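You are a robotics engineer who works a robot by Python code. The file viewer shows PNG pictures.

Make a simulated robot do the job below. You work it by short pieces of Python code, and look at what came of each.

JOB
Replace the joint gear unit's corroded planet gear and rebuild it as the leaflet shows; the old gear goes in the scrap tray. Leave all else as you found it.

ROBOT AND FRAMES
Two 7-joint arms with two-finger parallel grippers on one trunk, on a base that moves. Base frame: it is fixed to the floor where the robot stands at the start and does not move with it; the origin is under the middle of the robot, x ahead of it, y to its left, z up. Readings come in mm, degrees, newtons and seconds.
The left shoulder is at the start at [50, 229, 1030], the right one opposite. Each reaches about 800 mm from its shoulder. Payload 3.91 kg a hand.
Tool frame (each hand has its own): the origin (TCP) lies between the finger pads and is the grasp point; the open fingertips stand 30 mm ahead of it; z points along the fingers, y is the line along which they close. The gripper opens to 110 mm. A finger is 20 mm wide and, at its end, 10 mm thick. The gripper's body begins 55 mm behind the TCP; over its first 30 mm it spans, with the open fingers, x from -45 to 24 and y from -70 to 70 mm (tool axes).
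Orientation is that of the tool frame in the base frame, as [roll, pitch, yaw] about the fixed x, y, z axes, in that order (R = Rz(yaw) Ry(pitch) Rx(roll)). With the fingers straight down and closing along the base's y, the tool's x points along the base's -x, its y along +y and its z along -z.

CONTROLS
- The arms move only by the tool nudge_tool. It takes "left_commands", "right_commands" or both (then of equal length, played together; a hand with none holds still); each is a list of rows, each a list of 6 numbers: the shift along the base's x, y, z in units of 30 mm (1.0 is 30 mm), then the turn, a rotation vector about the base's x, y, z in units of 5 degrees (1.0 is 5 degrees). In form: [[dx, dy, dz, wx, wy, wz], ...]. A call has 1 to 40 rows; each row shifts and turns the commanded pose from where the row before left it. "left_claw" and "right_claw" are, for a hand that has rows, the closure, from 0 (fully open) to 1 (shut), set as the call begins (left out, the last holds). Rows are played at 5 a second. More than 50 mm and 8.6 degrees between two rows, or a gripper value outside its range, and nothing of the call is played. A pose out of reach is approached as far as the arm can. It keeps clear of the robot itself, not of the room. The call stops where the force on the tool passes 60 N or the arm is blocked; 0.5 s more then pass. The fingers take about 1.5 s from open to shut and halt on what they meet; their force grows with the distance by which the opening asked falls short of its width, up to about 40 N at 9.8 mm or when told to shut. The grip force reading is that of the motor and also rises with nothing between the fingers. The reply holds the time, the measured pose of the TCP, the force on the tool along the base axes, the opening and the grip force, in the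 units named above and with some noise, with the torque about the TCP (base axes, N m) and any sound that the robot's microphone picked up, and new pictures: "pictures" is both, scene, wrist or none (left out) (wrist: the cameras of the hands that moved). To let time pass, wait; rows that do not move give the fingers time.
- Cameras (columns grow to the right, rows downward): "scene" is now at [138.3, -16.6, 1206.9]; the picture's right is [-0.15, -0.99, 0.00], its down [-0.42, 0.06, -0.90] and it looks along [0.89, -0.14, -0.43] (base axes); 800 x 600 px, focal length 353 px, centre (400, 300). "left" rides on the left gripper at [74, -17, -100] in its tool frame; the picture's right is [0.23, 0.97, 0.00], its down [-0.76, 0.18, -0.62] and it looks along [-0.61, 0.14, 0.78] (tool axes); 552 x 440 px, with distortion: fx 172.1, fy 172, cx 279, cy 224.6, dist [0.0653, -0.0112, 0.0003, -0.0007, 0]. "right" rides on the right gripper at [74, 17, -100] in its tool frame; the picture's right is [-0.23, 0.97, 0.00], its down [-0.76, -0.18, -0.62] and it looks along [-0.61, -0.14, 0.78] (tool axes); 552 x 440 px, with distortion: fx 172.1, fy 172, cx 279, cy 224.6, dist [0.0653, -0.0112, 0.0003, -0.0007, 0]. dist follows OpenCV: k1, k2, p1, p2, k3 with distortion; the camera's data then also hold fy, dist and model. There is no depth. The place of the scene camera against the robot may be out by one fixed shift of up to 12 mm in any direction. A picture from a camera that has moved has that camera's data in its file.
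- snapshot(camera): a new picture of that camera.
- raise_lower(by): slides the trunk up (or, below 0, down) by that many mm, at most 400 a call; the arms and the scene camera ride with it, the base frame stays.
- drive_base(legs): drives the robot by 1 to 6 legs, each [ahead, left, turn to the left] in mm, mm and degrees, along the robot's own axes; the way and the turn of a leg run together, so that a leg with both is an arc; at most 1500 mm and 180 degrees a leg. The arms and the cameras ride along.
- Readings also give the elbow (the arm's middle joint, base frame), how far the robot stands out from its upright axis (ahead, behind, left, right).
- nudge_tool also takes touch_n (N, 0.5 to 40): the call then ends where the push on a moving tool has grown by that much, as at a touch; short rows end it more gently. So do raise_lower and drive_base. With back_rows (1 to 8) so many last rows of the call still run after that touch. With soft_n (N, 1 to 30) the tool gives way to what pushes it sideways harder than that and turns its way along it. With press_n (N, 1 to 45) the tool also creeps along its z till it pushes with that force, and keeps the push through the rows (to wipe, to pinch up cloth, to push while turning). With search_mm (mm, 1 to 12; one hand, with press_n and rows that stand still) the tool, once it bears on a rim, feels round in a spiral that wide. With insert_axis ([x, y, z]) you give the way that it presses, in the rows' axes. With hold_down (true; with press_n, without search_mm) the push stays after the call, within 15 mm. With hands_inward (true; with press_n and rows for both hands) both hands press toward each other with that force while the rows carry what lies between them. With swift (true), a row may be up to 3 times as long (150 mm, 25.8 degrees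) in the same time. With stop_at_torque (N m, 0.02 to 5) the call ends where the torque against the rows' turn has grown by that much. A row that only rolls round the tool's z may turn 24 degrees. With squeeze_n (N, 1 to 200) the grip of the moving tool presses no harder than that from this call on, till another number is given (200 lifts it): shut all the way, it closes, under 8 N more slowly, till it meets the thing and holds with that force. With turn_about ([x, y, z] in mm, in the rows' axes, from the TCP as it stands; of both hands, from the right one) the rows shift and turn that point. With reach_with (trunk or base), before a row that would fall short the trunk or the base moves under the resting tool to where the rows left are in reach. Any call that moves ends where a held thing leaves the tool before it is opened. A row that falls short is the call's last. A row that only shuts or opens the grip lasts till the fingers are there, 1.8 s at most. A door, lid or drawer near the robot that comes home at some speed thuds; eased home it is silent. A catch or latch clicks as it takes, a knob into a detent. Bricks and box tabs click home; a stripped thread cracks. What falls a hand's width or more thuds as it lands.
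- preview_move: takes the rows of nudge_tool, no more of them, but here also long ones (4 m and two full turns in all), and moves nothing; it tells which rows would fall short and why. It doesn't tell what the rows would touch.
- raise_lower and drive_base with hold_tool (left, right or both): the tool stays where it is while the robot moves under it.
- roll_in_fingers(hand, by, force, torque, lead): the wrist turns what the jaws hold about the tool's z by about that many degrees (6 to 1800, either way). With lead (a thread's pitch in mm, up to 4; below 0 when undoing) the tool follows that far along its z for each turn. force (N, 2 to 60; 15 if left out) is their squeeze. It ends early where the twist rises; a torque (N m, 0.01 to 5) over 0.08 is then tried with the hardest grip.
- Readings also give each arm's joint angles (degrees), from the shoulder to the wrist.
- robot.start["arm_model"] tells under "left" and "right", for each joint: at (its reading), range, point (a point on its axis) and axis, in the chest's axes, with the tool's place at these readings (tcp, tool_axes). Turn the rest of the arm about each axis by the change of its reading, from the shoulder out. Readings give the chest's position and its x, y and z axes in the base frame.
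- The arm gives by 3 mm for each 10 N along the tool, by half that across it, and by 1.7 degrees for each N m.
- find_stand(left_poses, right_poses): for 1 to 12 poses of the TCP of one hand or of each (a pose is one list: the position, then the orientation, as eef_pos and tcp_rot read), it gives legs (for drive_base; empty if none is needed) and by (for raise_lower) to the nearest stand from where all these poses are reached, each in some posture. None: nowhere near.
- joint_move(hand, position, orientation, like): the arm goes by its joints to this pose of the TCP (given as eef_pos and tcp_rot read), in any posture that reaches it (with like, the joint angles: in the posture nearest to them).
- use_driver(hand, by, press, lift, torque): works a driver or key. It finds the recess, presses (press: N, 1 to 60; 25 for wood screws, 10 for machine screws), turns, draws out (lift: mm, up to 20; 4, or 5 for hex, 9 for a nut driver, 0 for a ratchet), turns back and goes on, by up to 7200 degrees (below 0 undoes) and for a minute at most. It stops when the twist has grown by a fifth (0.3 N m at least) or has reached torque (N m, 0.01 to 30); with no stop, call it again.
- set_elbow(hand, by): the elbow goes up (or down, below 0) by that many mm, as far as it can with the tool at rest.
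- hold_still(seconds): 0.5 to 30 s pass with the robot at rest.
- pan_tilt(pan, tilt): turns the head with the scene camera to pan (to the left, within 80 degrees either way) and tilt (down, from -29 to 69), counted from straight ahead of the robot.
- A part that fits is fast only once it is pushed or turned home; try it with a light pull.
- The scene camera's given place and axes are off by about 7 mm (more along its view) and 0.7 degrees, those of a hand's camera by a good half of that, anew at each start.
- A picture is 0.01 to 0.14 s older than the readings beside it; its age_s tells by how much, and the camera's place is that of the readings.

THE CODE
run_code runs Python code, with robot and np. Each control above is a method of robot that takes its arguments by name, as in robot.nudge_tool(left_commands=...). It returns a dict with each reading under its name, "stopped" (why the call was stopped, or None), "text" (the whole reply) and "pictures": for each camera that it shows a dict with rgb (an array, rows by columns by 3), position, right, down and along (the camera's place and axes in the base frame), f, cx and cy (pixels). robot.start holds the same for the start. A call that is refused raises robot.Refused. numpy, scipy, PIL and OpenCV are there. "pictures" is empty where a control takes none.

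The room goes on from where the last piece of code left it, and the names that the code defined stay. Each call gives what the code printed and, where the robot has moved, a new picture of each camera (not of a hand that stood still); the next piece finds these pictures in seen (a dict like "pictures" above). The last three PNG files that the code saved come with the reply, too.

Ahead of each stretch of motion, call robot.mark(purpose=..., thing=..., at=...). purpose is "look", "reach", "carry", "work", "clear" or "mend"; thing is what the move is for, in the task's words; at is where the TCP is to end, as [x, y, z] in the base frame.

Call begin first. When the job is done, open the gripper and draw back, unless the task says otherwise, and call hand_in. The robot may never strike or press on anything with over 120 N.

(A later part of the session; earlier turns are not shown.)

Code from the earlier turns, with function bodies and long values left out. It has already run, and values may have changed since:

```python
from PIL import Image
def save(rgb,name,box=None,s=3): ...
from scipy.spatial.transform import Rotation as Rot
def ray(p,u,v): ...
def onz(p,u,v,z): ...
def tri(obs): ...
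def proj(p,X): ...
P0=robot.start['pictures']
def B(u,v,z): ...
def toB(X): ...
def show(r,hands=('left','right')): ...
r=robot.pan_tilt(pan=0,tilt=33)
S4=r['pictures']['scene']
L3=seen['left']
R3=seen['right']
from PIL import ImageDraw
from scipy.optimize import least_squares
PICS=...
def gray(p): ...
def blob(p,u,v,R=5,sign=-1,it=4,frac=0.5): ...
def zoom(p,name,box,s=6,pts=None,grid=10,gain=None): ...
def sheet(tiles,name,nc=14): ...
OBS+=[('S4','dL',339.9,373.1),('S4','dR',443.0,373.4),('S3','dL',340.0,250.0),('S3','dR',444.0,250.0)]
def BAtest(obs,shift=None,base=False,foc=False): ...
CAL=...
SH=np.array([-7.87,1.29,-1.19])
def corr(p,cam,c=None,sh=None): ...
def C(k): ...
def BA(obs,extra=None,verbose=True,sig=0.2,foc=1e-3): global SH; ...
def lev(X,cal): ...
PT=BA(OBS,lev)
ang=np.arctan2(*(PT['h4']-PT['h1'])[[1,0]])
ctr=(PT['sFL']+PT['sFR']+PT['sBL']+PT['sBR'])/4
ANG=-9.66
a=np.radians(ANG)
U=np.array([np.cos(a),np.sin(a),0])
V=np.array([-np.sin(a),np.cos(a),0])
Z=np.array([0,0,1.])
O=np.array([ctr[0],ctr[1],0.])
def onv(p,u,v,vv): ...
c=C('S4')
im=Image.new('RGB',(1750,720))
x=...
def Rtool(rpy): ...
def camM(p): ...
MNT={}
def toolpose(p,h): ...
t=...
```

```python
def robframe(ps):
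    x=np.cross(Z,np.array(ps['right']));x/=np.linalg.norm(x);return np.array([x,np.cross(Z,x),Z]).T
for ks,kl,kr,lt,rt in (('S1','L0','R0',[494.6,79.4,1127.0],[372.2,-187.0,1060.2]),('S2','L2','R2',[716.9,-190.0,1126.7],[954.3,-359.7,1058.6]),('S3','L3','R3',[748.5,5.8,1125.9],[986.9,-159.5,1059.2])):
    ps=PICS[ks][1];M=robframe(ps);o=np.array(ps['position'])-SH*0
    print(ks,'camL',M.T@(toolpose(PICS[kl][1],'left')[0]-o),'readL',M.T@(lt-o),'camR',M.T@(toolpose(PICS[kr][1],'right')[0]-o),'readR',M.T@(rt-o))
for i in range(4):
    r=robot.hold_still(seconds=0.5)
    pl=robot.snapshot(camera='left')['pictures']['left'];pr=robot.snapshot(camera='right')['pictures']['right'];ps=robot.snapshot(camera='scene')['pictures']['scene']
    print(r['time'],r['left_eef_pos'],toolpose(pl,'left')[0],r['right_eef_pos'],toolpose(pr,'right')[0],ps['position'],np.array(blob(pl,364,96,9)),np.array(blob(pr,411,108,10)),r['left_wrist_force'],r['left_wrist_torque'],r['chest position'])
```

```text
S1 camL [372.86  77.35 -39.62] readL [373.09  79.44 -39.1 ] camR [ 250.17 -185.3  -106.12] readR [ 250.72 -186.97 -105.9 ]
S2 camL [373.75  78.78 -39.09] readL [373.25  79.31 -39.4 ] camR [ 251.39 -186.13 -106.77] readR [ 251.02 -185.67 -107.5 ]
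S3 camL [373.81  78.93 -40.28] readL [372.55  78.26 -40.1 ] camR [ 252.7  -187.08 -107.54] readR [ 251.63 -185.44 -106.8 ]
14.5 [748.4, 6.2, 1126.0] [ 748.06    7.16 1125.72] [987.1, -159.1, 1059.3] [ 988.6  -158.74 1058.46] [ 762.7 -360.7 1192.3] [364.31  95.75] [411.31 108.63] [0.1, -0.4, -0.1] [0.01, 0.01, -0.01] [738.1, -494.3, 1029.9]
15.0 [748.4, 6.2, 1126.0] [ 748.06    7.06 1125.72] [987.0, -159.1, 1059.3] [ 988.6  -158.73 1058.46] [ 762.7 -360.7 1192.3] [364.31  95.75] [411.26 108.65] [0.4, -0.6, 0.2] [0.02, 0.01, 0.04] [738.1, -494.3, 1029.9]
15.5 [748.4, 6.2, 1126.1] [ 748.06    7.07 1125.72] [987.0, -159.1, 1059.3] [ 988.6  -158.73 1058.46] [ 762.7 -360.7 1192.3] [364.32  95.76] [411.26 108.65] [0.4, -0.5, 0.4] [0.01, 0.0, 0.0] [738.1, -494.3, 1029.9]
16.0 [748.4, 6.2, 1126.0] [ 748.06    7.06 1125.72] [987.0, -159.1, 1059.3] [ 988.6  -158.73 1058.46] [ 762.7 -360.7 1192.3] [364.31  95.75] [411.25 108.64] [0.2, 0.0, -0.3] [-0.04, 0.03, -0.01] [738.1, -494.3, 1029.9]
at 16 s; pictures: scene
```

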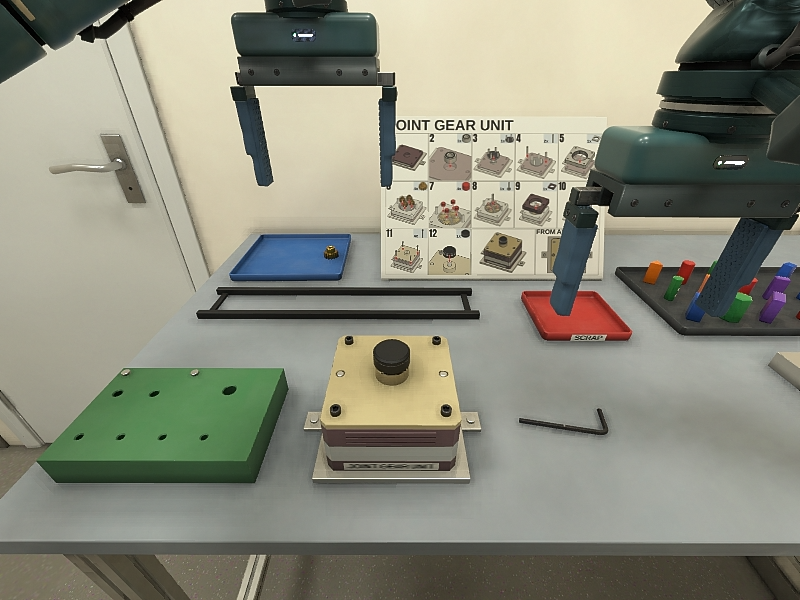

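```python
FING={'left':[([10,-55,30],(208,176)),([-10,-55,30],(208.5,198.5)),([10,55,30],(342.5,204)),([-10,55,30],(334.5,221.5))],
      'right':[([10,-55,30],(216.3,209.3)),([-10,-55,30],(224.3,225)),([10,55,30],(344,182.5)),([-10,55,30],(344,202))]}
DP={}
def C(k):
    q=corr(PICS[k][1],PICS[k][0]);q['position']=q['position']+DP.get(k,0);return q
def toolcam(h,c=None):
    pos,M=MNT[h];p=dict(P0[h]);p['position']=pos;p['right'],p['down'],p['along']=M.T
    return corr(p,h,c)
def BA(obs,extra=None,verbose=True,sig=0.2,sp=0.8):
    global SH
    names=sorted({o[1] for o in obs if sum(1 for q in obs if q[1]==o[1])>1})
    obs=[o for o in obs if o[1] in names]
    X0=[tri([(C(k),u,v) for k,m,u,v in obs if m==n])[0] for n in names]
    keys=sorted({o[0] for o in obs});nk=len(keys)
    byk={k:(np.array([names.index(o[1]) for o in obs if o[0]==k]),np.array([o[2:4] for o in obs if o[0]==k])) for k in keys}
    def res(x):
        cal=dict(scene=np.r_[x[0:6],0],left=np.r_[x[6:12],0],right=np.r_[x[12:18],0]);sh=x[18:21];dp=x[21:21+3*nk].reshape(-1,3);X=x[21+3*nk:].reshape(-1,3);out=[]
        for j,k in enumerate(keys):
            cam,p=PICS[k];i,uv=byk[k]
            out.append(((proj(corr(p,cam,cal[cam],sh),X[i]-dp[j])-uv)/sig).ravel())
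        out.append(x[:6]/np.array([5,5,7,.5,.5,.5]));out.append(sh/6);out.append(dp.ravel()/sp)
        for h in('left','right'):
            out.append(cal[h][:6]/np.array([2.5,2.5,4,.3,.3,.3]))
            out.append(((proj(toolcam(h,cal[h]),[f[0] for f in FING[h]])-np.array([f[1] for f in FING[h]]))/0.6).ravel())
        if extra: out.append(np.array(extra(dict(zip(names,X)),cal)))
        return np.concatenate(out)
    x0=np.concatenate([CAL['scene'][:6],CAL['left'][:6],CAL['right'][:6],SH,np.zeros(3*nk),np.ravel(X0)])
    s=least_squares(res,x0,loss='soft_l1',f_scale=2,x_scale='jac')
    sd=np.sqrt(np.diag(np.linalg.inv(s.jac.T@s.jac)))
    SH=s.x[18:21]
    for i,c in enumerate(('scene','left','right')):
        CAL[c]=np.r_[s.x[6*i:6*i+6],0]
        if verbose: print(c,CAL[c],'sd',sd[6*i:6*i+6])
    for j,k in enumerate(keys): DP[k]=s.x[21+3*j:24+3*j]
    X=dict(zip(names,s.x[21+3*nk:].reshape(-1,3)))
    if verbose:
        print('SH',SH,'cost',s.cost)
        for i,n in enumerate(names): print(n,toB(X[n]),'sd',sd[21+3*nk+3*i:24+3*nk+3*i])
        for k in keys:
            i,uv=byk[k];e=proj(C(k),s.x[21+3*nk:].reshape(-1,3)[i])-uv
            print(k,DP[k],f'{np.sqrt((e**2).mean()):.2f}',end='; ')
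        for h in('left','right'): print(h,(proj(toolcam(h),[f[0] for f in FING[h]])-np.array([f[1] for f in FING[h]])).ravel())
    return X
PT=BA(OBS,lev)
from scipy.spatial.transform import Slerp
def Rd(psi,tilt=0):
    # fingers down, turned by psi about the vertical (0: closing along the bench's front, camera toward me); tilt about the closing axis
    return Rot.from_euler('z',ANG+90+psi,degrees=True).as_matrix()@np.diag([-1.,1,-1])@Rot.from_euler('y',tilt,degrees=True).as_matrix()
LAST=r
def pose(h,rr=None):
    rr=rr or LAST;return toB(rr[h+'_eef_pos']),Rtool(rr[h+'_tcp_rot'])
def psi_of(R):
    return (np.degrees(np.arctan2(R[1,1],R[0,1]))-90-(ANG+90)+180)%360-180
def dense(p0,R0,wps,blend):
    P=[np.array(p0,float)];Rs=[R0]
    for w in wps:
        P.append(np.array(w[0],float));Rs.append(Rs[-1] if len(w)<2 or w[1] is None else w[1])
    n=len(P)-1;pts=[P[0]];ts=[0.]
    for i in range(1,n):
        l0=np.linalg.norm(P[i]-P[i-1]);l1=np.linalg.norm(P[i+1]-P[i]);b=min(blend,l0*.5,l1*.5)
        if b<1e-6: pts.append(P[i]);ts.append(i);continue
        A_=P[i]+(P[i-1]-P[i])*b/l0;B_=P[i]+(P[i+1]-P[i])*b/l1
        for s in np.linspace(0,1,12):
            pts.append((1-s)**2*A_+2*s*(1-s)*P[i]+s*s*B_);ts.append((1-s)**2*(i-b/l0)+2*s*(1-s)*i+s*s*(i+b/l1))
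    pts.append(P[-1]);ts.append(n)
    ts=np.array(ts)+np.arange(len(ts))*1e-9;pts=np.array(pts);tt=np.linspace(0,n,400*n)
    pp=np.stack([np.interp(tt,ts,pts[:,k]) for k in range(3)],1)
    sl=Slerp(np.arange(n+1),Rot.from_matrix(Rs));return tt,pp,sl
def plan(h,wps,v=32,w=7,blend=30,N=None,start=None):
    p0,R0=start or pose(h)
    tt,pp,sl=dense(p0,R0,wps,blend);rr=sl(tt)
    ds=np.maximum(np.linalg.norm(np.diff(pp,axis=0),axis=1)/v,np.degrees((rr[1:]*rr[:-1].inv()).magnitude())/w)+1e-9
    s=np.r_[0,np.cumsum(ds)];T=s[-1]
    n=max(int(np.ceil(T+2)) if T>1 else (2 if T>0.3 else 1),N or 0)
    k=np.arange(n)+.5;prof=np.minimum(1,np.minimum(k,n-k)/2.0);q=np.r_[0,np.cumsum(prof)]/prof.sum()*T
    t=np.clip(np.interp(q,s,tt),0,tt[-1]);P=np.stack([np.interp(t,tt,pp[:,j]) for j in range(3)],1);Rr=sl(t)
    dP=np.diff(P,axis=0)@np.array([U,V,Z])/30;dR=np.degrees((Rr[1:]*Rr[:-1].inv()).as_rotvec())/5
    return np.c_[dP,dR].round(5).tolist()
def rep(rr,hands):
    global LAST
    LAST=rr
    print('t',rr['time'],'stopped:',rr['stopped'],[ (k,rr[k]) for k in rr if k not in robot.start and k not in('text',)])
    M=np.array([U,V,Z])
    for h in hands:
        p,R=pose(h,rr)
        print(' ',h,p,'psi %.1f'%psi_of(R),'lean',np.degrees(M@R[:,2])[:2],'F',M@np.array(rr[h+'_wrist_force']),'T',M@np.array(rr[h+'_wrist_torque']),'w',rr[h+'_width'],'g',rr[h+'_finger_force'],'q',rr[h+'_joint angles'])
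def claw(wd): return float(np.clip(1-wd/110.,0,1))
def go(left=None,right=None,lw=None,rw=None,v=32,w=7,blend=30,still=0,N=None,dry=False,**kw):
    hs={h:x for h,x in(('left',left),('right',right)) if x is not None}
    n=max([len(plan(h,x,v,w,blend)) for h,x in hs.items()]+[N or 0])
    args={h+'_commands':plan(h,x,v,w,blend,n)+[[0]*6]*still for h,x in hs.items()}
    if dry: print(n,'rows',robot.preview_move(**args)['text']);return
    if lw is not None: args['left_claw']=claw(lw)
    if rw is not None: args['right_claw']=claw(rw)
    rr=robot.nudge_tool(**args,**kw);rep(rr,hs);return rr
def rows(h,rws,wd=None,**kw):
    M=np.array([U,V,Z]);rw_=[list(np.array(x[:3],float)@M/30)+list(np.array(x[3:6] if len(x)>3 else [0,0,0],float)@M/5) for x in rws]
    args={h+'_commands':[[float(a_) for a_ in x] for x in rw_]}
    if wd is not None: args[h+'_claw']=claw(wd)
    rr=robot.nudge_tool(**args,**kw);rep(rr,[h]);return rr
def mark(pu,th,at): robot.mark(purpose=pu,thing=th,at=[float(x) for x in B(*at)])
rep(r,['left','right'])
go(left=[([-210,-30,1060],Rd(0))],right=[([80,-10,1060],None),([0,0,1025],Rd(0))],dry=True)
```

```text
scene [ 6.49  3.27  0.12  0.44 -0.37 -0.42  0.  ] sd [1.01 1.99 1.55 0.06 0.07 0.07]
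left [ 1.93 -1.53  4.41  0.25 -0.19  0.14  0.  ] sd [0.38 0.45 0.66 0.13 0.08 0.08]
right [-0.26 -4.59 -2.96  0.27  0.19  0.05  0.  ] sd [0.49 0.6  0.69 0.17 0.13 0.13]
SH [-6.94  2.07 -3.46] cost 41.71003946777185
big [-178.62   15.29  891.88] sd [0.52 0.53 0.82]
dL [-50.78   0.76 932.23] sd [0.52 0.52 0.81]
dR [ 53.18   0.99 932.19] sd [0.57 0.56 0.81]
h1 [-298.58  -44.78  891.91] sd [0.6  0.58 0.82]
h2 [-258.6   -44.75  891.92] sd [0.57 0.56 0.82]
h3 [-218.7   -44.65  891.88] sd [0.55 0.54 0.82]
h4 [-178.59  -44.6   891.91] sd [0.54 0.53 0.82]
m1 [-298.72   10.13  891.91] sd [0.59 0.58 0.82]
m2 [-258.72   10.23  891.88] sd [0.56 0.56 0.82]
sBL [-47.82  49.92 934.78] sd [0.51 0.53 0.81]
sBR [ 50.22  50.04 934.94] sd [0.56 0.56 0.81]
sFL [-47.7  -48.01 934.78] sd [0.52 0.54 0.81]
sFR [ 50.38 -47.87 934.87] sd [0.57 0.56 0.8 ]
L0 [ 0.03  1.86 -0.21] 0.07; L2 [ 0.05 -0.19 -0.58] 0.06; L3 [ 0.45 -0.17  0.49] 0.05; R0 [ 0.24 -0.31  0.09] 0.04; R3 [-0.72 -0.63  0.26] 0.18; S0 [ 0.13  0.04 -0.31] 0.06; S1 [-0.26 -0.22  0.41] 0.12; S2 [0.39 0.14 0.01] 0.11; S3 [-0.08  0.12 -0.1 ] 0.13; S4 [-0.28 -0.05 -0.07] 0.08; left [-0.08 -0.44  0.2  -0.04  0.54 -0.05 -1.43  0.79]
right [-0.29 -0.91  1.2   0.57 -0.21 -0.64 -0.35  1.02]
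t 16.0 stopped: None [('left_mean force', [-0.41, -0.21, -0.01]), ('right_mean force', [0.06, 0.0, 0.1])]
  left [ -65.1   100.67 1126.  ] psi -0.4 lean [ 0. -0.] F [ 0.2   0.03 -0.3 ] T [-0.04  0.02 -0.01] w 110.1 g 0.1 q [119.5, 13.2, -83.5, 59.4, -70.2, 115.2, -127.6]
  right [ 197.86  -22.24 1059.3 ] psi -0.4 lean [-0.  0.] F [ 0.26 -0.36 -0.3 ] T [ 0.01 -0.02 -0.02] w 110.2 g 0.0 q [109.4, 44.7, -71.5, 107.7, -64.9, 115.2, -108.9]
9 rows every row is in reach
at 16 s; pictures: scene
```

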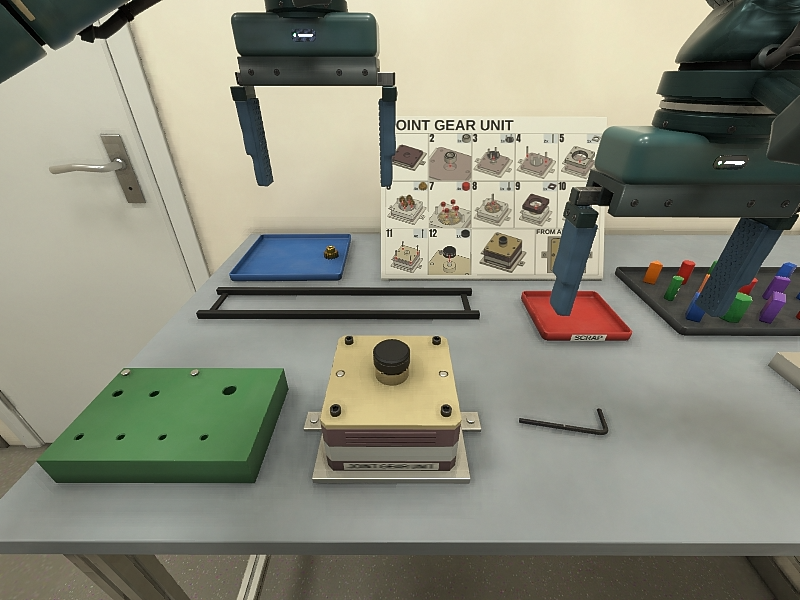

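```python
ctr=(PT['sFL']+PT['sFR']+PT['sBL']+PT['sBR'])/4;O=np.array([ctr[0],ctr[1],0.])
mark('reach','knob',[0,0,1010])
r=robot.raise_lower(by=100,hold_tool='both');rep(r,['left','right'])
r=go(left=[([-200,-20,1030],Rd(0))],right=[([70,-8,1045],None),([0,0,1010],Rd(0))],rw=56,lw=22,pictures='both')
```

```text
t 18.2 stopped: None []
  left [ -66.5   101.05 1125.3 ] psi -0.4 lean [ 0. -0.] F [-0.38  0.44  0.7 ] T [-0.02 -0.    0.02] w 110.1 g 0.1 q [110.5, 20.1, -86.6, 76.4, -73.4, 104.4, -121.0]
  right [ 197.4   -24.44 1058.7 ] psi -0.4 lean [-0.  -0.1] F [ 0.66 -0.29  0.5 ] T [ 0.02 -0.02  0.02] w 110.2 g 0.0 q [98.6, 49.9, -76.6, 118.6, -75.1, 104.7, -108.7]
t 20.3 stopped: None [("left joints allow a turn about the tool's z of", [60.0, -290.0]), ("right joints allow a turn about the tool's z of", [270.0, -70.0])]
  left [-200.17  -20.7  1030.5 ] psi 0.1 lean [-0.   0.2] F [ 0.23 -0.16  0.6 ] T [-0.02 -0.02  0.02] w 22.0 g 0.1 q [108.2, 56.0, -92.7, 121.0, -75.0, 95.2, -114.0]
  right [   0.2     0.01 1010.4 ] psi 0.1 lean [0.1 0.4] F [-0.08  0.49 -0.4 ] T [ 0.01 -0.04 -0.03] w 56.3 g 0.0 q [96.4, 13.9, -84.4, 99.3, -82.9, 96.2, -94.4]
at 20 s; pictures: scene, right, left
```

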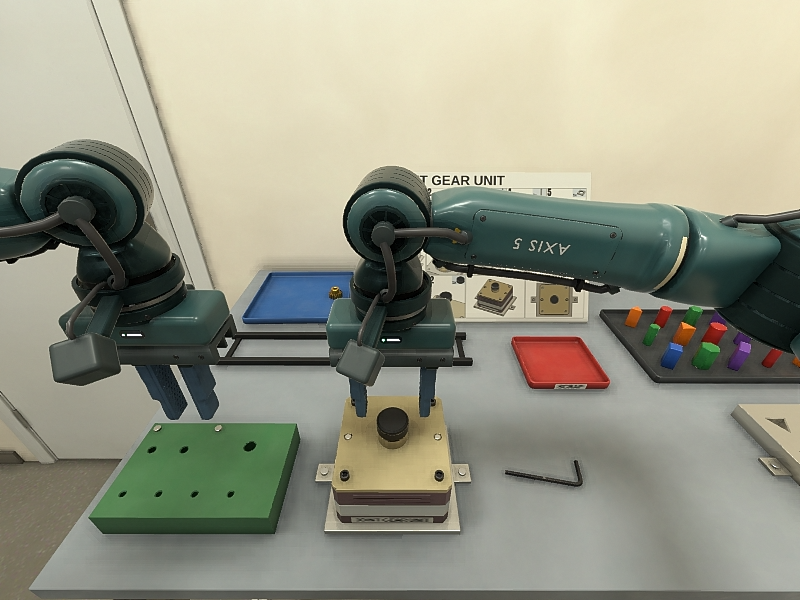

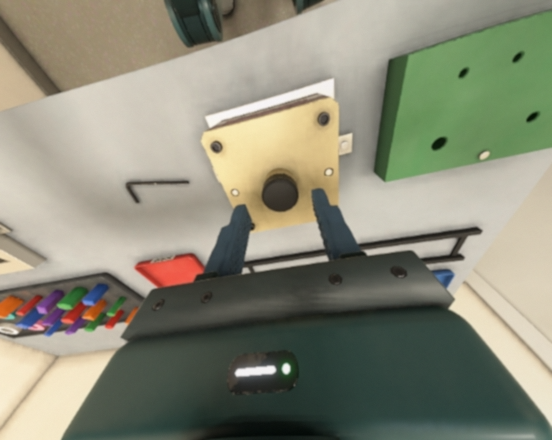

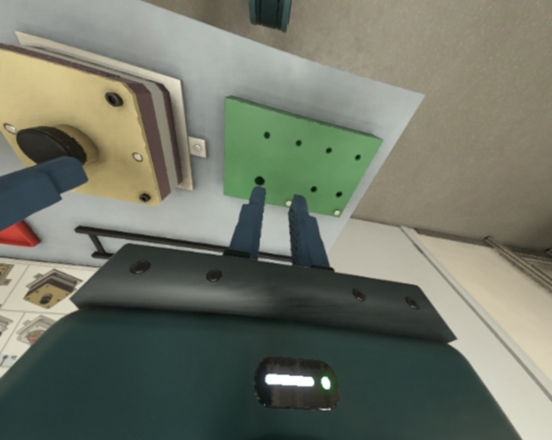

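```python
SZ={'big':6,'m1':3.5,'m2':3.5,'h1':3,'h2':3,'h3':3,'h4':3,'sFL':4.8,'sFR':4.8,'sBL':4.8,'sBR':4.8,'dL':2.6,'dR':2.6}
def feats(k,names,tiles=None,dp=np.zeros(3)):
    c=C(k);p=PICS[k][1];out=[]
    for n in names:
        X=PT[n]-dp;u,v=proj(c,X)[0]
        if not(8<u<p['rgb'].shape[1]-8 and 8<v<p['rgb'].shape[0]-8): continue
        rr=np.linalg.norm(proj(c,[X+SZ[n]*np.array([np.cos(t),np.sin(t),0]) for t in np.arange(0,6.28,.5)])-[u,v],axis=1).max()
        if n[0]=='d': uu,vv=blob(p,u,v,max(rr+.7,2.5),sign=1)
        else: uu,vv=blob(p,u,v,rr+3)
        out.append((k,n,uu,vv))
        if tiles is not None:
            t=zoom(p,None,(int(u)-10,int(v)-10,int(u)+10,int(v)+10),5,[(uu,vv)],grid=0);ImageDraw.Draw(t).text((1,1),k+n,fill=(255,0,0));tiles.append(t)
    return out
def locate(k,ob,verbose=True):
    cam,p=PICS[k];c=corr(p,cam)
    X=np.array([PT[o[1]] for o in ob]);uv=np.array([o[2:] for o in ob])
    s=least_squares(lambda d:np.r_[((proj(c,X-d)-uv)/.2).ravel(),d/1.5],np.zeros(3),loss='soft_l1',f_scale=2)
    DP[k]=s.x;e=proj(c,X-s.x)-uv
    if verbose:
        print(k,'dp',np.array([U,V,Z])@s.x,'res',{o[1]:tuple(np.round(x,1).tolist()) for o,x in zip(ob,e)})
        if cam!='scene':
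            t,Rt=toolpose(p,cam);print('   TCP in map',toB(t+s.x),'reading',pose(cam)[0],'psi %.1f'%psi_of(Rt),'lean',np.degrees(np.array([U,V,Z])@Rt[:,2])[:2])
    return s.x
def add(k,cam,p=None): PICS[k]=(cam,p or seen[cam])
add('S5','scene');add('L5','left');add('R5','right')
tl=[]
o1=feats('S5',['h1','h2','h3','h4','m1','m2','big','sFL','sFR'],tl);o2=feats('L5',['h1','h2','h3','h4','m1','m2','sFL','sBL','dL','dR'],tl);o3=feats('R5',['h3','h4','m2','big','sFL','sFR','dL','dR'],tl)
sheet(tl,'a.png')
for k,o in(('S5',o1),('L5',o2),('R5',o3)): locate(k,o)
OBS+=o1+o2+o3
PT=BA(OBS,lev)
for k,o in(('L5',o2),('R5',o3)): locate(k,o)
```

```text
S5 dp [-0.32 -0.01 -0.42] res {'h1': (0.1, -0.1), 'h2': (0.0, 0.1), 'h3': (-0.1, 0.0), 'h4': (-0.1, 0.1), 'm1': (-0.0, 0.0), 'm2': (-0.1, 0.2), 'big': (0.2, 0.1), 'sFL': (0.1, -0.1), 'sFR': (-0.1, -0.1)}
L5 dp [ 1.39 -0.08 -0.18] res {'h1': (-0.1, -0.0), 'h2': (-0.1, -0.1), 'h3': (0.0, 0.0), 'h4': (0.1, -0.3), 'm1': (-0.0, -0.0), 'm2': (-0.1, -0.1), 'sFL': (0.6, 0.1), 'sBL': (0.3, 0.1), 'dL': (-0.0, 0.1), 'dR': (-1.3, 0.1)}
   TCP in map [-199.23  -20.98 1030.63] reading [-200.17  -20.7  1030.5 ] psi 0.0 lean [0.02 0.17]
R5 dp [ 0.86 -0.27 -2.61] res {'h3': (-0.2, -0.3), 'h4': (-0.4, -0.2), 'm2': (0.5, -0.6), 'big': (-0.1, -0.2), 'sFL': (-0.1, 0.2), 'sFR': (0.2, 0.5), 'dL': (0.1, 0.1), 'dR': (0.2, 0.5)}
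   TCP in map [   0.47   -0.21 1008.57] reading [   0.2     0.01 1010.4 ] psi -0.1 lean [0.13 0.18]
scene [ 6.29  3.48 -0.01  0.44 -0.35 -0.39  0.  ] sd [0.92 1.87 1.41 0.05 0.06 0.06]
left [ 2.28 -1.38  3.96  0.26 -0.28  0.13  0.  ] sd [0.34 0.42 0.61 0.12 0.07 0.07]
right [-0.52 -5.07 -2.62  0.14  0.29 -0.02  0.  ] sd [0.36 0.47 0.64 0.12 0.08 0.08]
SH [-7.13  2.17 -2.8 ] cost 59.77960518431189
big [-180.25   14.34  892.52] sd [0.44 0.46 0.7 ]
dL [-52.31  -0.33 932.7 ] sd [0.44 0.44 0.68]
dR [ 51.59  -0.15 932.56] sd [0.51 0.49 0.69]
h1 [-300.23  -45.69  892.53] sd [0.52 0.5  0.7 ]
h2 [-260.25  -45.64  892.55] sd [0.49 0.48 0.7 ]
h3 [-220.31  -45.59  892.5 ] sd [0.47 0.46 0.7 ]
h4 [-180.23  -45.53  892.55] sd [0.45 0.45 0.7 ]
m1 [-300.33    9.26  892.54] sd [0.51 0.51 0.71]
m2 [-260.3     9.41  892.5 ] sd [0.48 0.48 0.71]
sBL [-49.29  48.71 935.52] sd [0.45 0.46 0.69]
sBR [ 48.7   48.87 935.61] sd [0.51 0.5  0.7 ]
sFL [-49.17 -49.2  935.54] sd [0.45 0.44 0.68]
sFR [ 48.92 -49.01 935.42] sd [0.51 0.49 0.68]
L0 [-0.01  2.29 -0.22] 0.08; L2 [-0.45 -0.1  -0.19] 0.06; L3 [0.02 0.01 0.86] 0.08; L5 [ 0.98 -0.07  0.01] 0.16; R0 [ 0.16 -0.34  0.1 ] 0.04; R3 [-1.13 -0.48  0.82] 0.19; R5 [ 0.48 -0.41 -1.64] 0.07; S0 [ 0.13 -0.05 -0.21] 0.06; S1 [-0.26 -0.13  0.52] 0.14; S2 [0.32 0.09 0.06] 0.11; S3 [-0.04  0.16 -0.09] 0.17; S4 [-0.16 -0.02 -0.05] 0.08; S5 [-0.1  -0.   -0.27] 0.08; left [ 0.03 -0.44  0.32 -0.12  0.24 -0.16 -1.66  0.66]
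right [-0.48 -0.88  1.03  0.63  0.02 -0.45 -0.21  1.23]
L5 dp [0.99 0.1  0.01] res {'h1': (-0.1, 0.0), 'h2': (-0.1, 0.0), 'h3': (0.0, 0.1), 'h4': (0.1, -0.2), 'm1': (-0.0, 0.0), 'm2': (-0.2, -0.0), 'sFL': (0.3, -0.0), 'sBL': (0.2, 0.0), 'dL': (0.1, -0.0), 'dR': (-0.5, 0.1)}
   TCP in map [-199.64  -20.8  1030.82] reading [-200.17  -20.7  1030.5 ] psi 0.0 lean [0.02 0.17]
R5 dp [ 0.54 -0.33 -1.65] res {'h3': (-0.0, 0.0), 'h4': (-0.1, 0.0), 'm2': (0.2, -0.1), 'big': (-0.1, 0.0), 'sFL': (-0.1, -0.1), 'sFR': (0.0, 0.1), 'dL': (0.0, -0.0), 'dR': (0.1, 0.1)}
   TCP in map [   0.15   -0.27 1009.52] reading [   0.2     0.01 1010.4 ] psi -0.1 lean [0.13 0.18]
at 20 s; pictures: a.png
```

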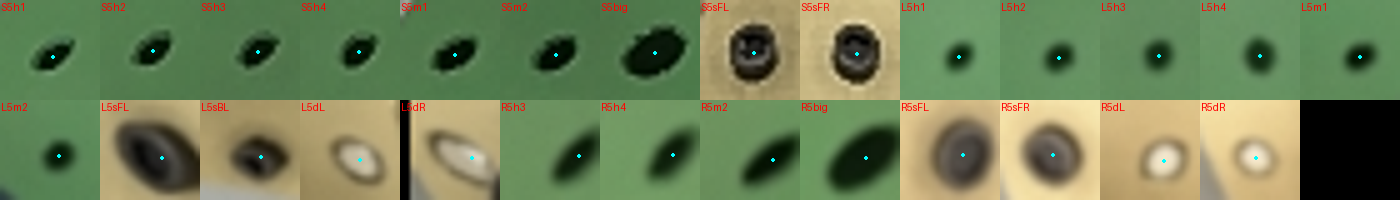

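```python
mark('reach','knob',[0,0,980])
r=go(right=[([-0.2,0,980.5],Rd(0))],rw=46,v=15)
r=rows('right',[[0,0,0]]*2,wd=0,pictures='wrist')
Rk0=r['pictures']['right'];knob_grip=pose('right')[0]
mark('work','knob',[0,0,990])
r=rows('right',[[0,0,2]]*5,touch_n=25,pictures='both')
print(r['text'])
zoom(r['pictures']['scene'],'a.png',(320,370,470,500),6)
```

```text
t 21.5 stopped: None [("right joints allow a turn about the tool's z of", [270.0, -70.0])]
  right [ -0.1    0.57 980.8 ] psi 0.1 lean [ 0.3 -0.1] F [-0.08  0.49  0.1 ] T [0.   0.03 0.  ] w 46.1 g 0.1 q [93.6, 14.0, -86.6, 99.8, -85.6, 93.8, -94.5]
t 22.5 stopped: None [('left_mean force', [0.02, 0.24, 0.06]), ('right_mean force', [-0.25, -0.03, -0.16]), ("right joints allow a turn about the tool's z of", [270.0, -70.0])]
  right [ -0.08   0.47 980.5 ] psi 0.1 lean [ 0.2 -0.1] F [-0.9  -0.05  0.1 ] T [ 0.04 -0.03 -0.01] w 35.0 g 40.4 q [93.6, 14.1, -86.6, 99.8, -85.6, 93.8, -94.4]
t 23.8 stopped: None [("right joints allow a turn about the tool's z of", [270.0, -70.0])]
  right [ -0.28   1.05 991.7 ] psi 0.1 lean [ 0.1 -0.2] F [ 0.2  -0.57 -1.4 ] T [-0.01 -0.02 -0.01] w 35.0 g 40.4 q [94.5, 14.0, -85.7, 99.5, -84.6, 94.7, -94.5]
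time: 23.8
left_eef_pos: [596.6, -89.8, 1030.8]
left_tcp_rot: [-180.0, 0.2, -99.6]
left_wrist_force: [-0.4, 0.7, 0.4]
left_wrist_torque: [-0.01, 0.02, -0.01]
left_width: 22.0
left_finger_force: 0.0
left_joint angles: [108.2, 55.8, -92.7, 120.9, -75.0, 95.3, -114.0]
left_elbow: [312.8, -186.1, 1188.2]
right_eef_pos: [797.0, -102.1, 991.7]
right_tcp_rot: [-179.9, -0.2, -99.6]
right_wrist_force: [0.1, -0.6, -1.4]
right_wrist_torque: [-0.01, -0.02, -0.01]
right_width: 35.0
right_finger_force: 40.4
right_joint angles: [94.5, 14.0, -85.7, 99.5, -84.6, 94.7, -94.5]
right_elbow: [1080.0, -195.8, 1154.8]
right joints allow a turn about the tool's z of: [270.0, -70.0]
trunk travel left (down, up): [-350.0, 153.0]
robot x, y, heading: [740.0, -495.9, 80.2]
stands out: [441.0, 295.0, 534.0, 335.0]
chest position: [738.8, -494.2, 1129.4]
chest axes: [[0.1753, 0.9845, 0.0], [-0.9845, 0.1753, 0.0], [0.0, 0.0, 1.0]]
head pan, tilt: [0.0, 33.0]
at 24 s; pictures: scene, right, a.png
```

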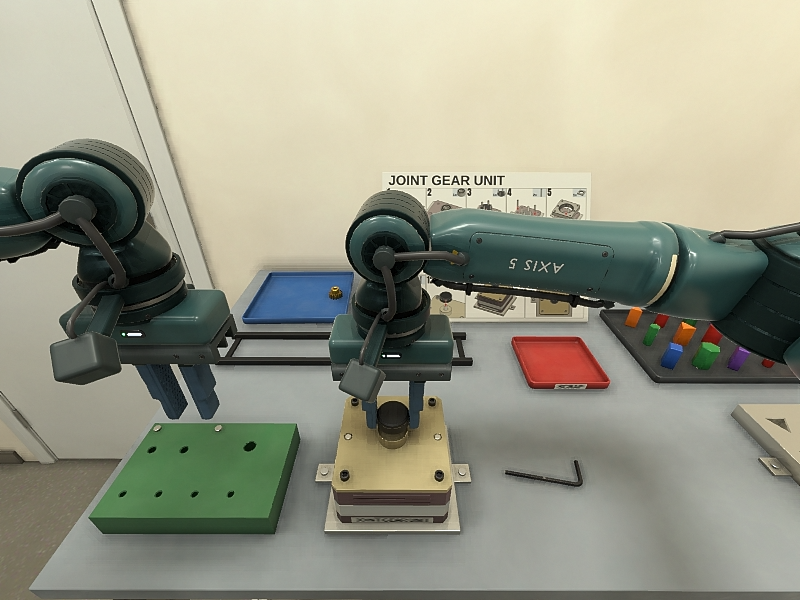

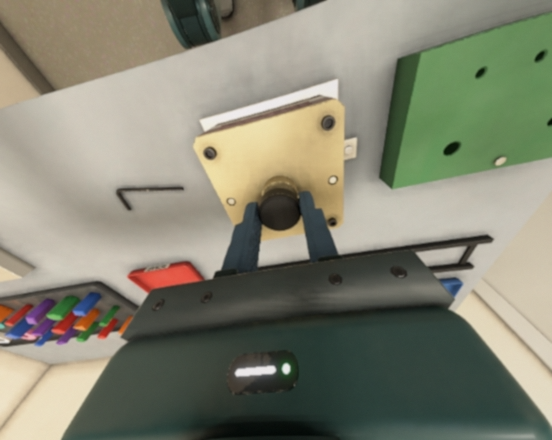

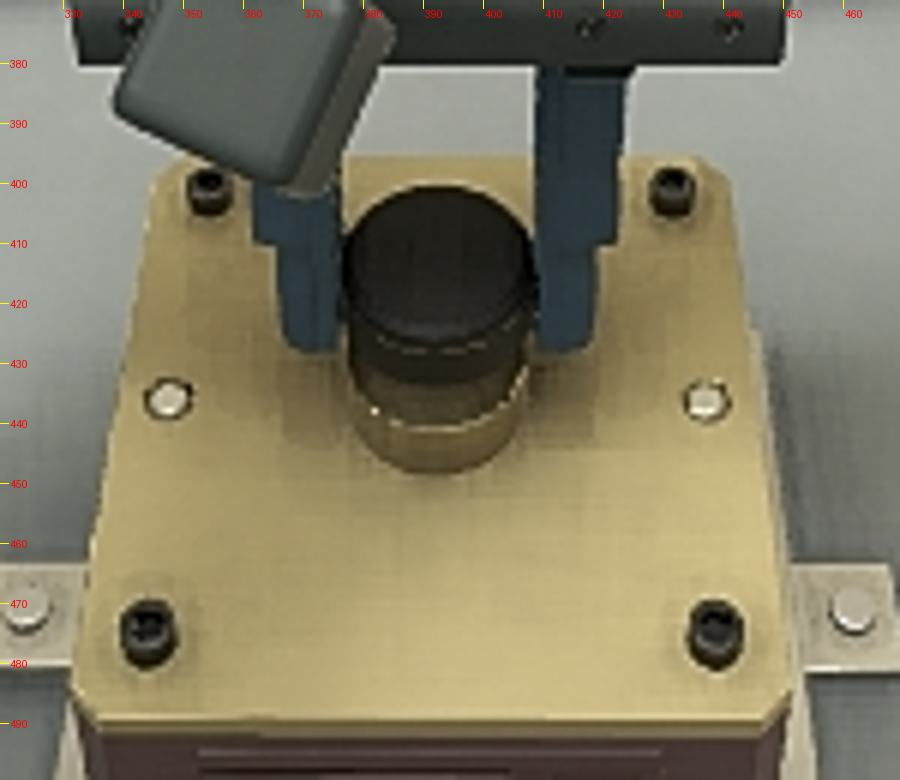

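```python
mark('work','knob',[0,0,1003])
r=rows('right',[[0,0,3]]*4+[[0,0,0]]*3,touch_n=25,pictures='both')
zoom(r['pictures']['scene'],'a.png',(340,370,450,470),8,gain=0.6)
zoom(r['pictures']['right'],'b.png',(230,150,330,250),8,gain=0.6)
```

```text
t 25.4 stopped: None [('left_mean force', [-0.16, -0.14, -0.04]), ('right_mean force', [-0.25, -0.04, -1.07]), ("right joints allow a turn about the tool's z of", [270.0, -70.0])]
  right [  -0.5    0.5 1003.4] psi 0.2 lean [ 0.2 -0.3] F [-0.1  -0.02 -0.8 ] T [-0.    0.01 -0.01] w 35.0 g 39.5 q [95.6, 13.8, -84.7, 98.9, -83.3, 95.9, -94.8]
at 25 s; pictures: scene, right, a.png, b.png
```

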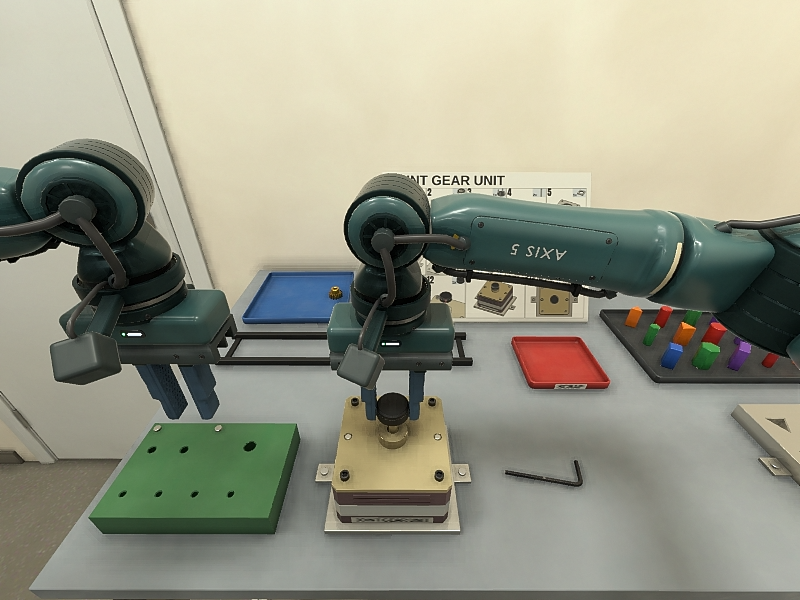

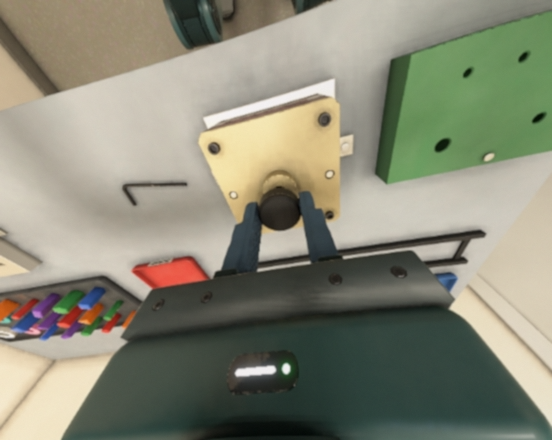

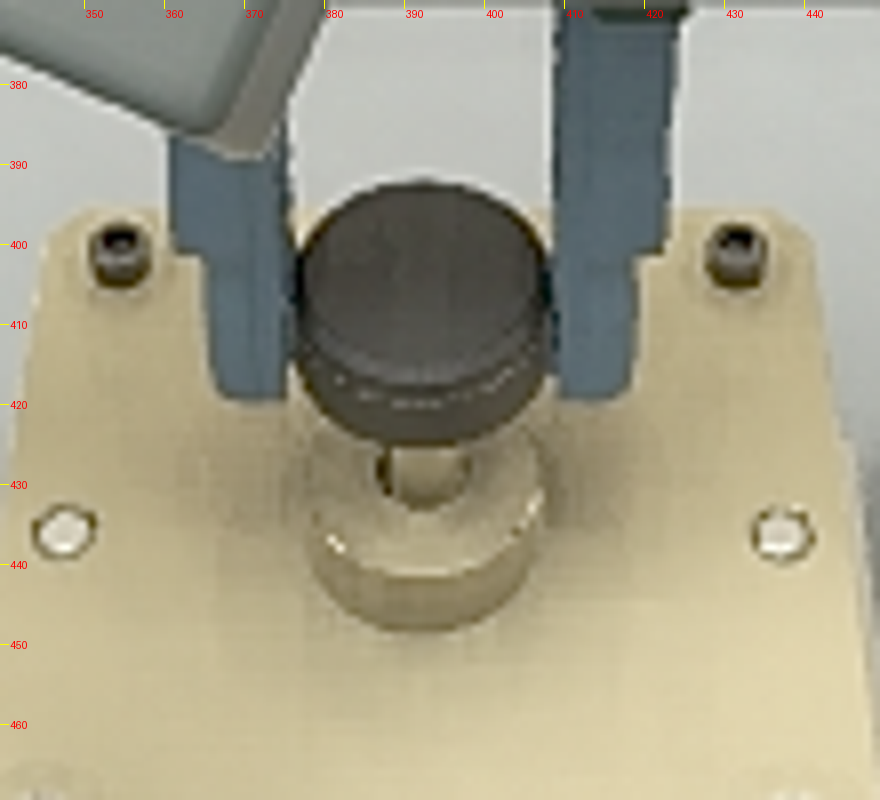

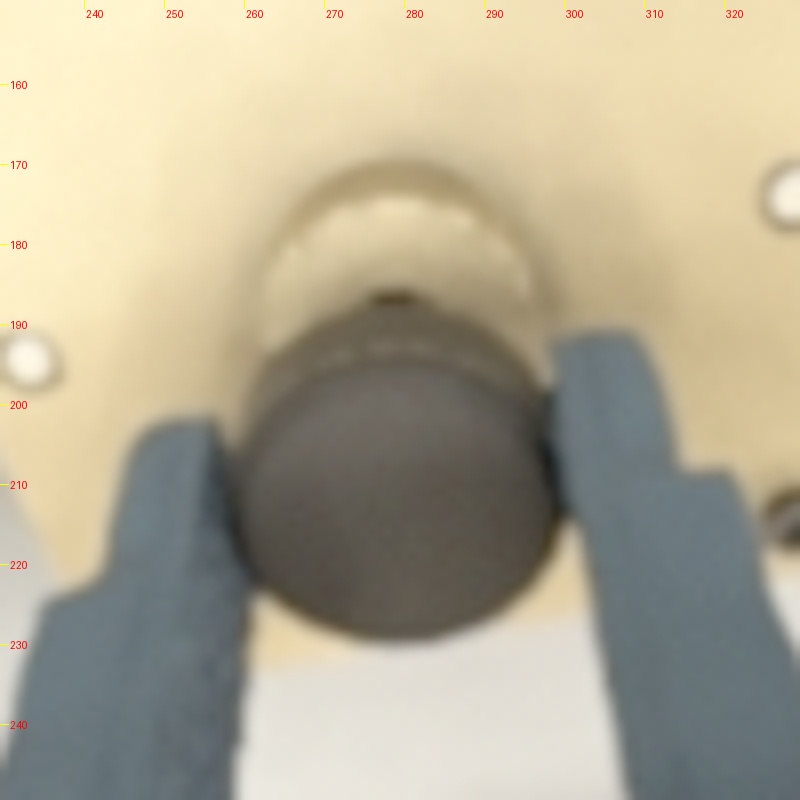

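```python
mark('work','knob',[0,0,1025])
r=rows('right',[[0,0,2]]*11+[[0,0,0]]*2,touch_n=30,pictures='both')
print([l for l in r['text'].split('\n') if 'sound' in l or 'heard' in l])
zoom(r['pictures']['scene'],'a.png',(340,360,450,460),8,gain=0.6)
```

```text
t 28.2 stopped: None [('left_mean force', [0.09, -0.1, -0.13]), ('right_mean force', [0.01, -0.24, -0.3]), ("right joints allow a turn about the tool's z of", [310.0, -70.0]), ('heard', 'pop')]
  right [  -0.9    -0.68 1024.9 ] psi 0.2 lean [ 0.2 -0.2] F [-0.47 -0.79 -1.  ] T [-0.01 -0.01  0.  ] w 35.0 g 40.0 q [97.5, 13.5, -83.0, 98.1, -81.2, 97.8, -94.8]
['heard: pop']
at 28 s; pictures: scene, right, a.png
```

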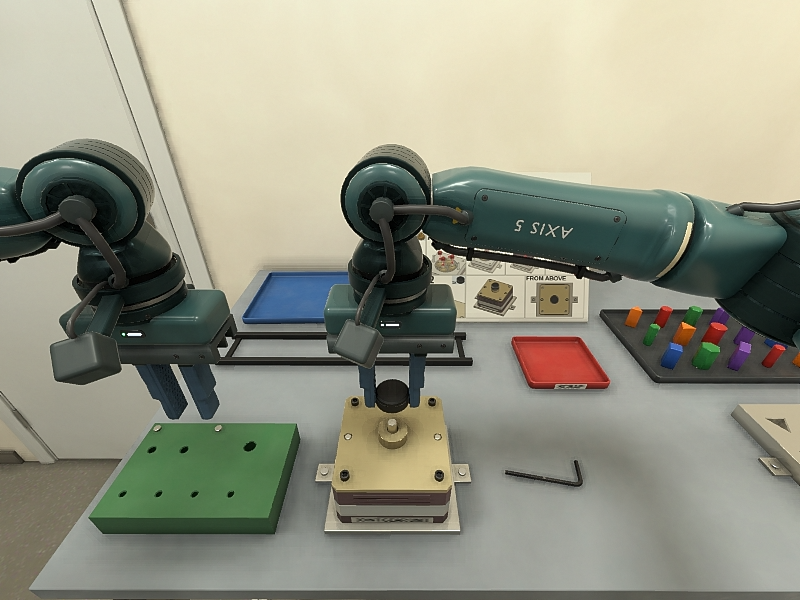

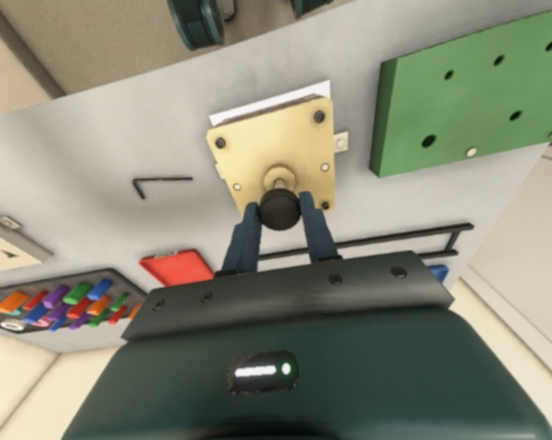

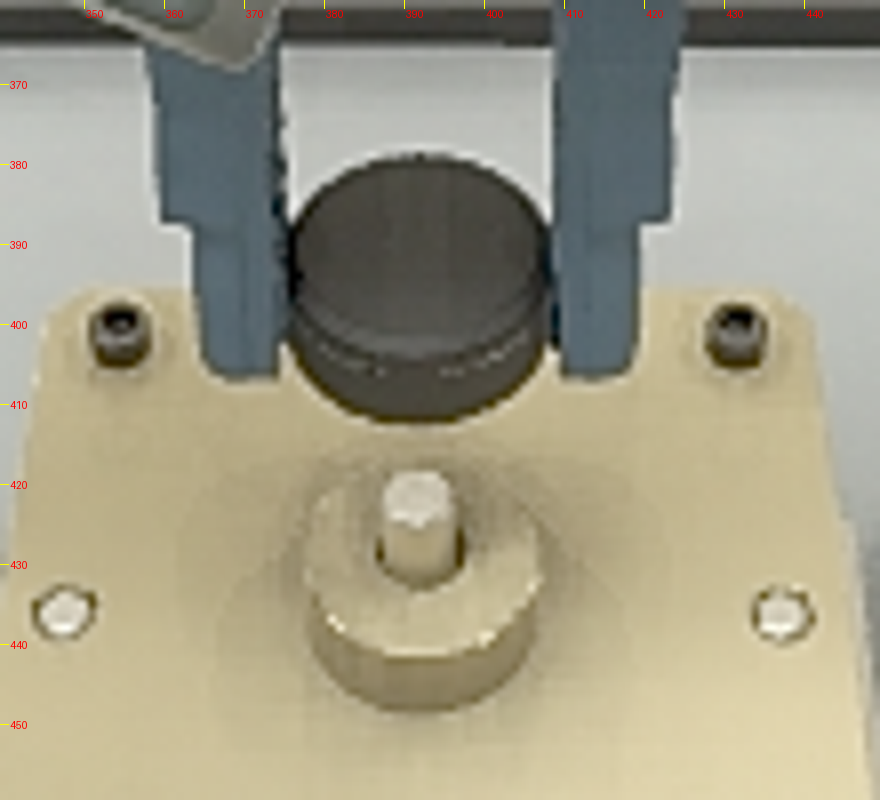

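```python
add('R6','right');add('S6','scene')
mark('carry','knob',[165,95,889])
r=go(right=[([60,35,1025],None),([165,95,985],None),([165,95,897],Rd(0))],left=[([-110,-45,1020],None),([-49.2,-49.2,985],Rd(0))],lw=18,blend=40,pictures='both')
add('L7','left',r['pictures']['left']);add('R7','right',r['pictures']['right']);add('S7','scene',r['pictures']['scene'])
r=rows('right',[[0,0,-1.5]]*10,touch_n=3)
knob_rest=pose('right')[0]
```

```text
t 31.0 stopped: None [("left joints allow a turn about the tool's z of", [80.0, -300.0]), ("right joints allow a turn about the tool's z of", [290.0, -40.0])]
  left [-48.9  -49.43 984.9 ] psi 0.1 lean [-0.1  0.2] F [-0.77 -0.84  0.4 ] T [0.05 0.03 0.04] w 17.9 g 0.1 q [103.5, 28.5, -94.7, 119.2, -78.8, 85.9, -89.8]
  right [165.56  96.43 897.1 ] psi -0.1 lean [-0.3  0. ] F [ 0.28  0.76 -0.3 ] T [-0.02 -0.   -0.01] w 35.0 g 39.7 q [83.8, 35.9, -88.9, 92.8, -95.1, 87.4, -123.5]
t 32.9 stopped: stopped in row 7 (right hand): the force on the tool changed by as much as was asked; the commanded pose now lies on the row's line, as far along as the tool got [("right joints allow a turn about the tool's z of", [300.0, -40.0]), ('stopped in row 7 (right hand)', "the force on the tool changed by as much as was asked; the commanded pose now lies on the row's line, as far along as the tool got")]
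  right [165.33  95.98 890.1 ] psi 0.2 lean [-0.3  0.1] F [1.2 0.1 0.5] T [0.01 0.01 0.04] w 35.0 g 40.2 q [83.1, 35.9, -89.2, 92.7, -95.7, 86.8, -123.6]
at 33 s; pictures: scene, right, left
```

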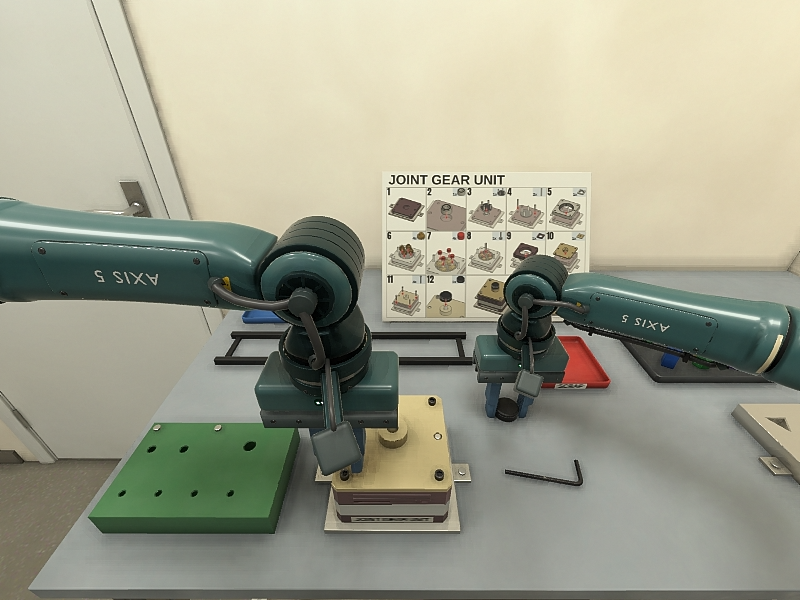

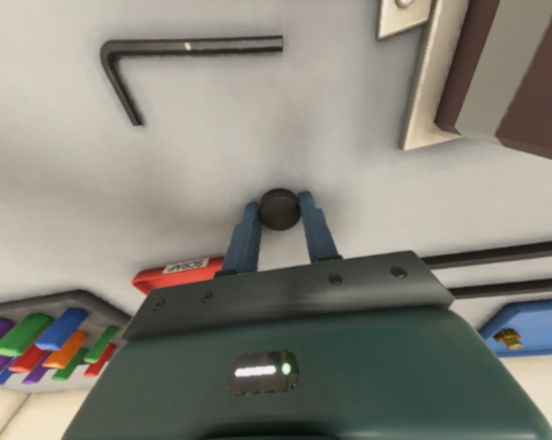

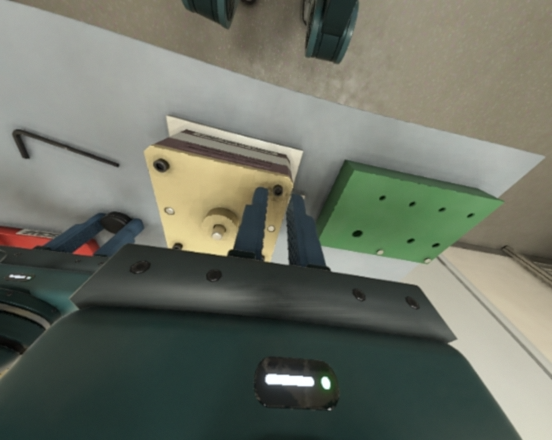

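```python
add('R8','right');add('L8','left')
mark('clear','knob',[250,60,1010])
r=rows('right',[[0,0,0]],wd=52)
r=go(right=[([165.3,96,950],None),([250,60,1010],Rd(0))],blend=30)
tl=[];o=feats('L8',['h1','h2','h3','h4','m1','m2','big','sFL','sFR','dL','dR'],tl);sheet(tl,'a.png');locate('L8',o);OBS+=o
zoom(PICS['L8'][1],'b.png',(240,160,320,240),10,gain=0.7)
```

```text
t 33.4 stopped: None [('left_mean force', [0.19, 0.12, 0.21]), ('right_mean force', [-0.07, 0.28, 0.43]), ("right joints allow a turn about the tool's z of", [300.0, -40.0])]
  right [165.72  94.32 889.5 ] psi 0.2 lean [-0.2  0.1] F [0.67 0.22 0.  ] T [ 0.01  0.   -0.01] w 51.8 g 0.1 q [83.1, 36.1, -89.2, 93.0, -95.7, 86.8, -123.5]
t 35.4 stopped: None [("right joints allow a turn about the tool's z of", [300.0, -40.0])]
  right [ 250.36   59.53 1010.6 ] psi -0.4 lean [-0.3 -0.2] F [-0.15 -0.33  0.3 ] T [-0.01 -0.02 -0.03] w 51.8 g 0.1 q [93.4, 51.3, -81.4, 102.4, -85.1, 100.4, -128.3]
L8 dp [ 0.26 -0.67 -0.11] res {'h1': (0.1, 0.1), 'h2': (-0.2, 0.2), 'h3': (0.2, -0.1), 'h4': (-0.2, -0.1), 'm1': (0.0, 0.2), 'm2': (-0.1, 0.1), 'big': (-0.1, 0.2), 'sFL': (0.1, -0.5), 'sFR': (0.5, -0.2), 'dL': (-0.2, -0.3), 'dR': (-0.3, 1.0)}
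   TCP in map [-49.09 -48.82 985.87] reading [-49.08 -49.56 985.1 ] psi -0.0 lean [0.09 0.09]
at 35 s; pictures: scene, right, a.png, b.png
```

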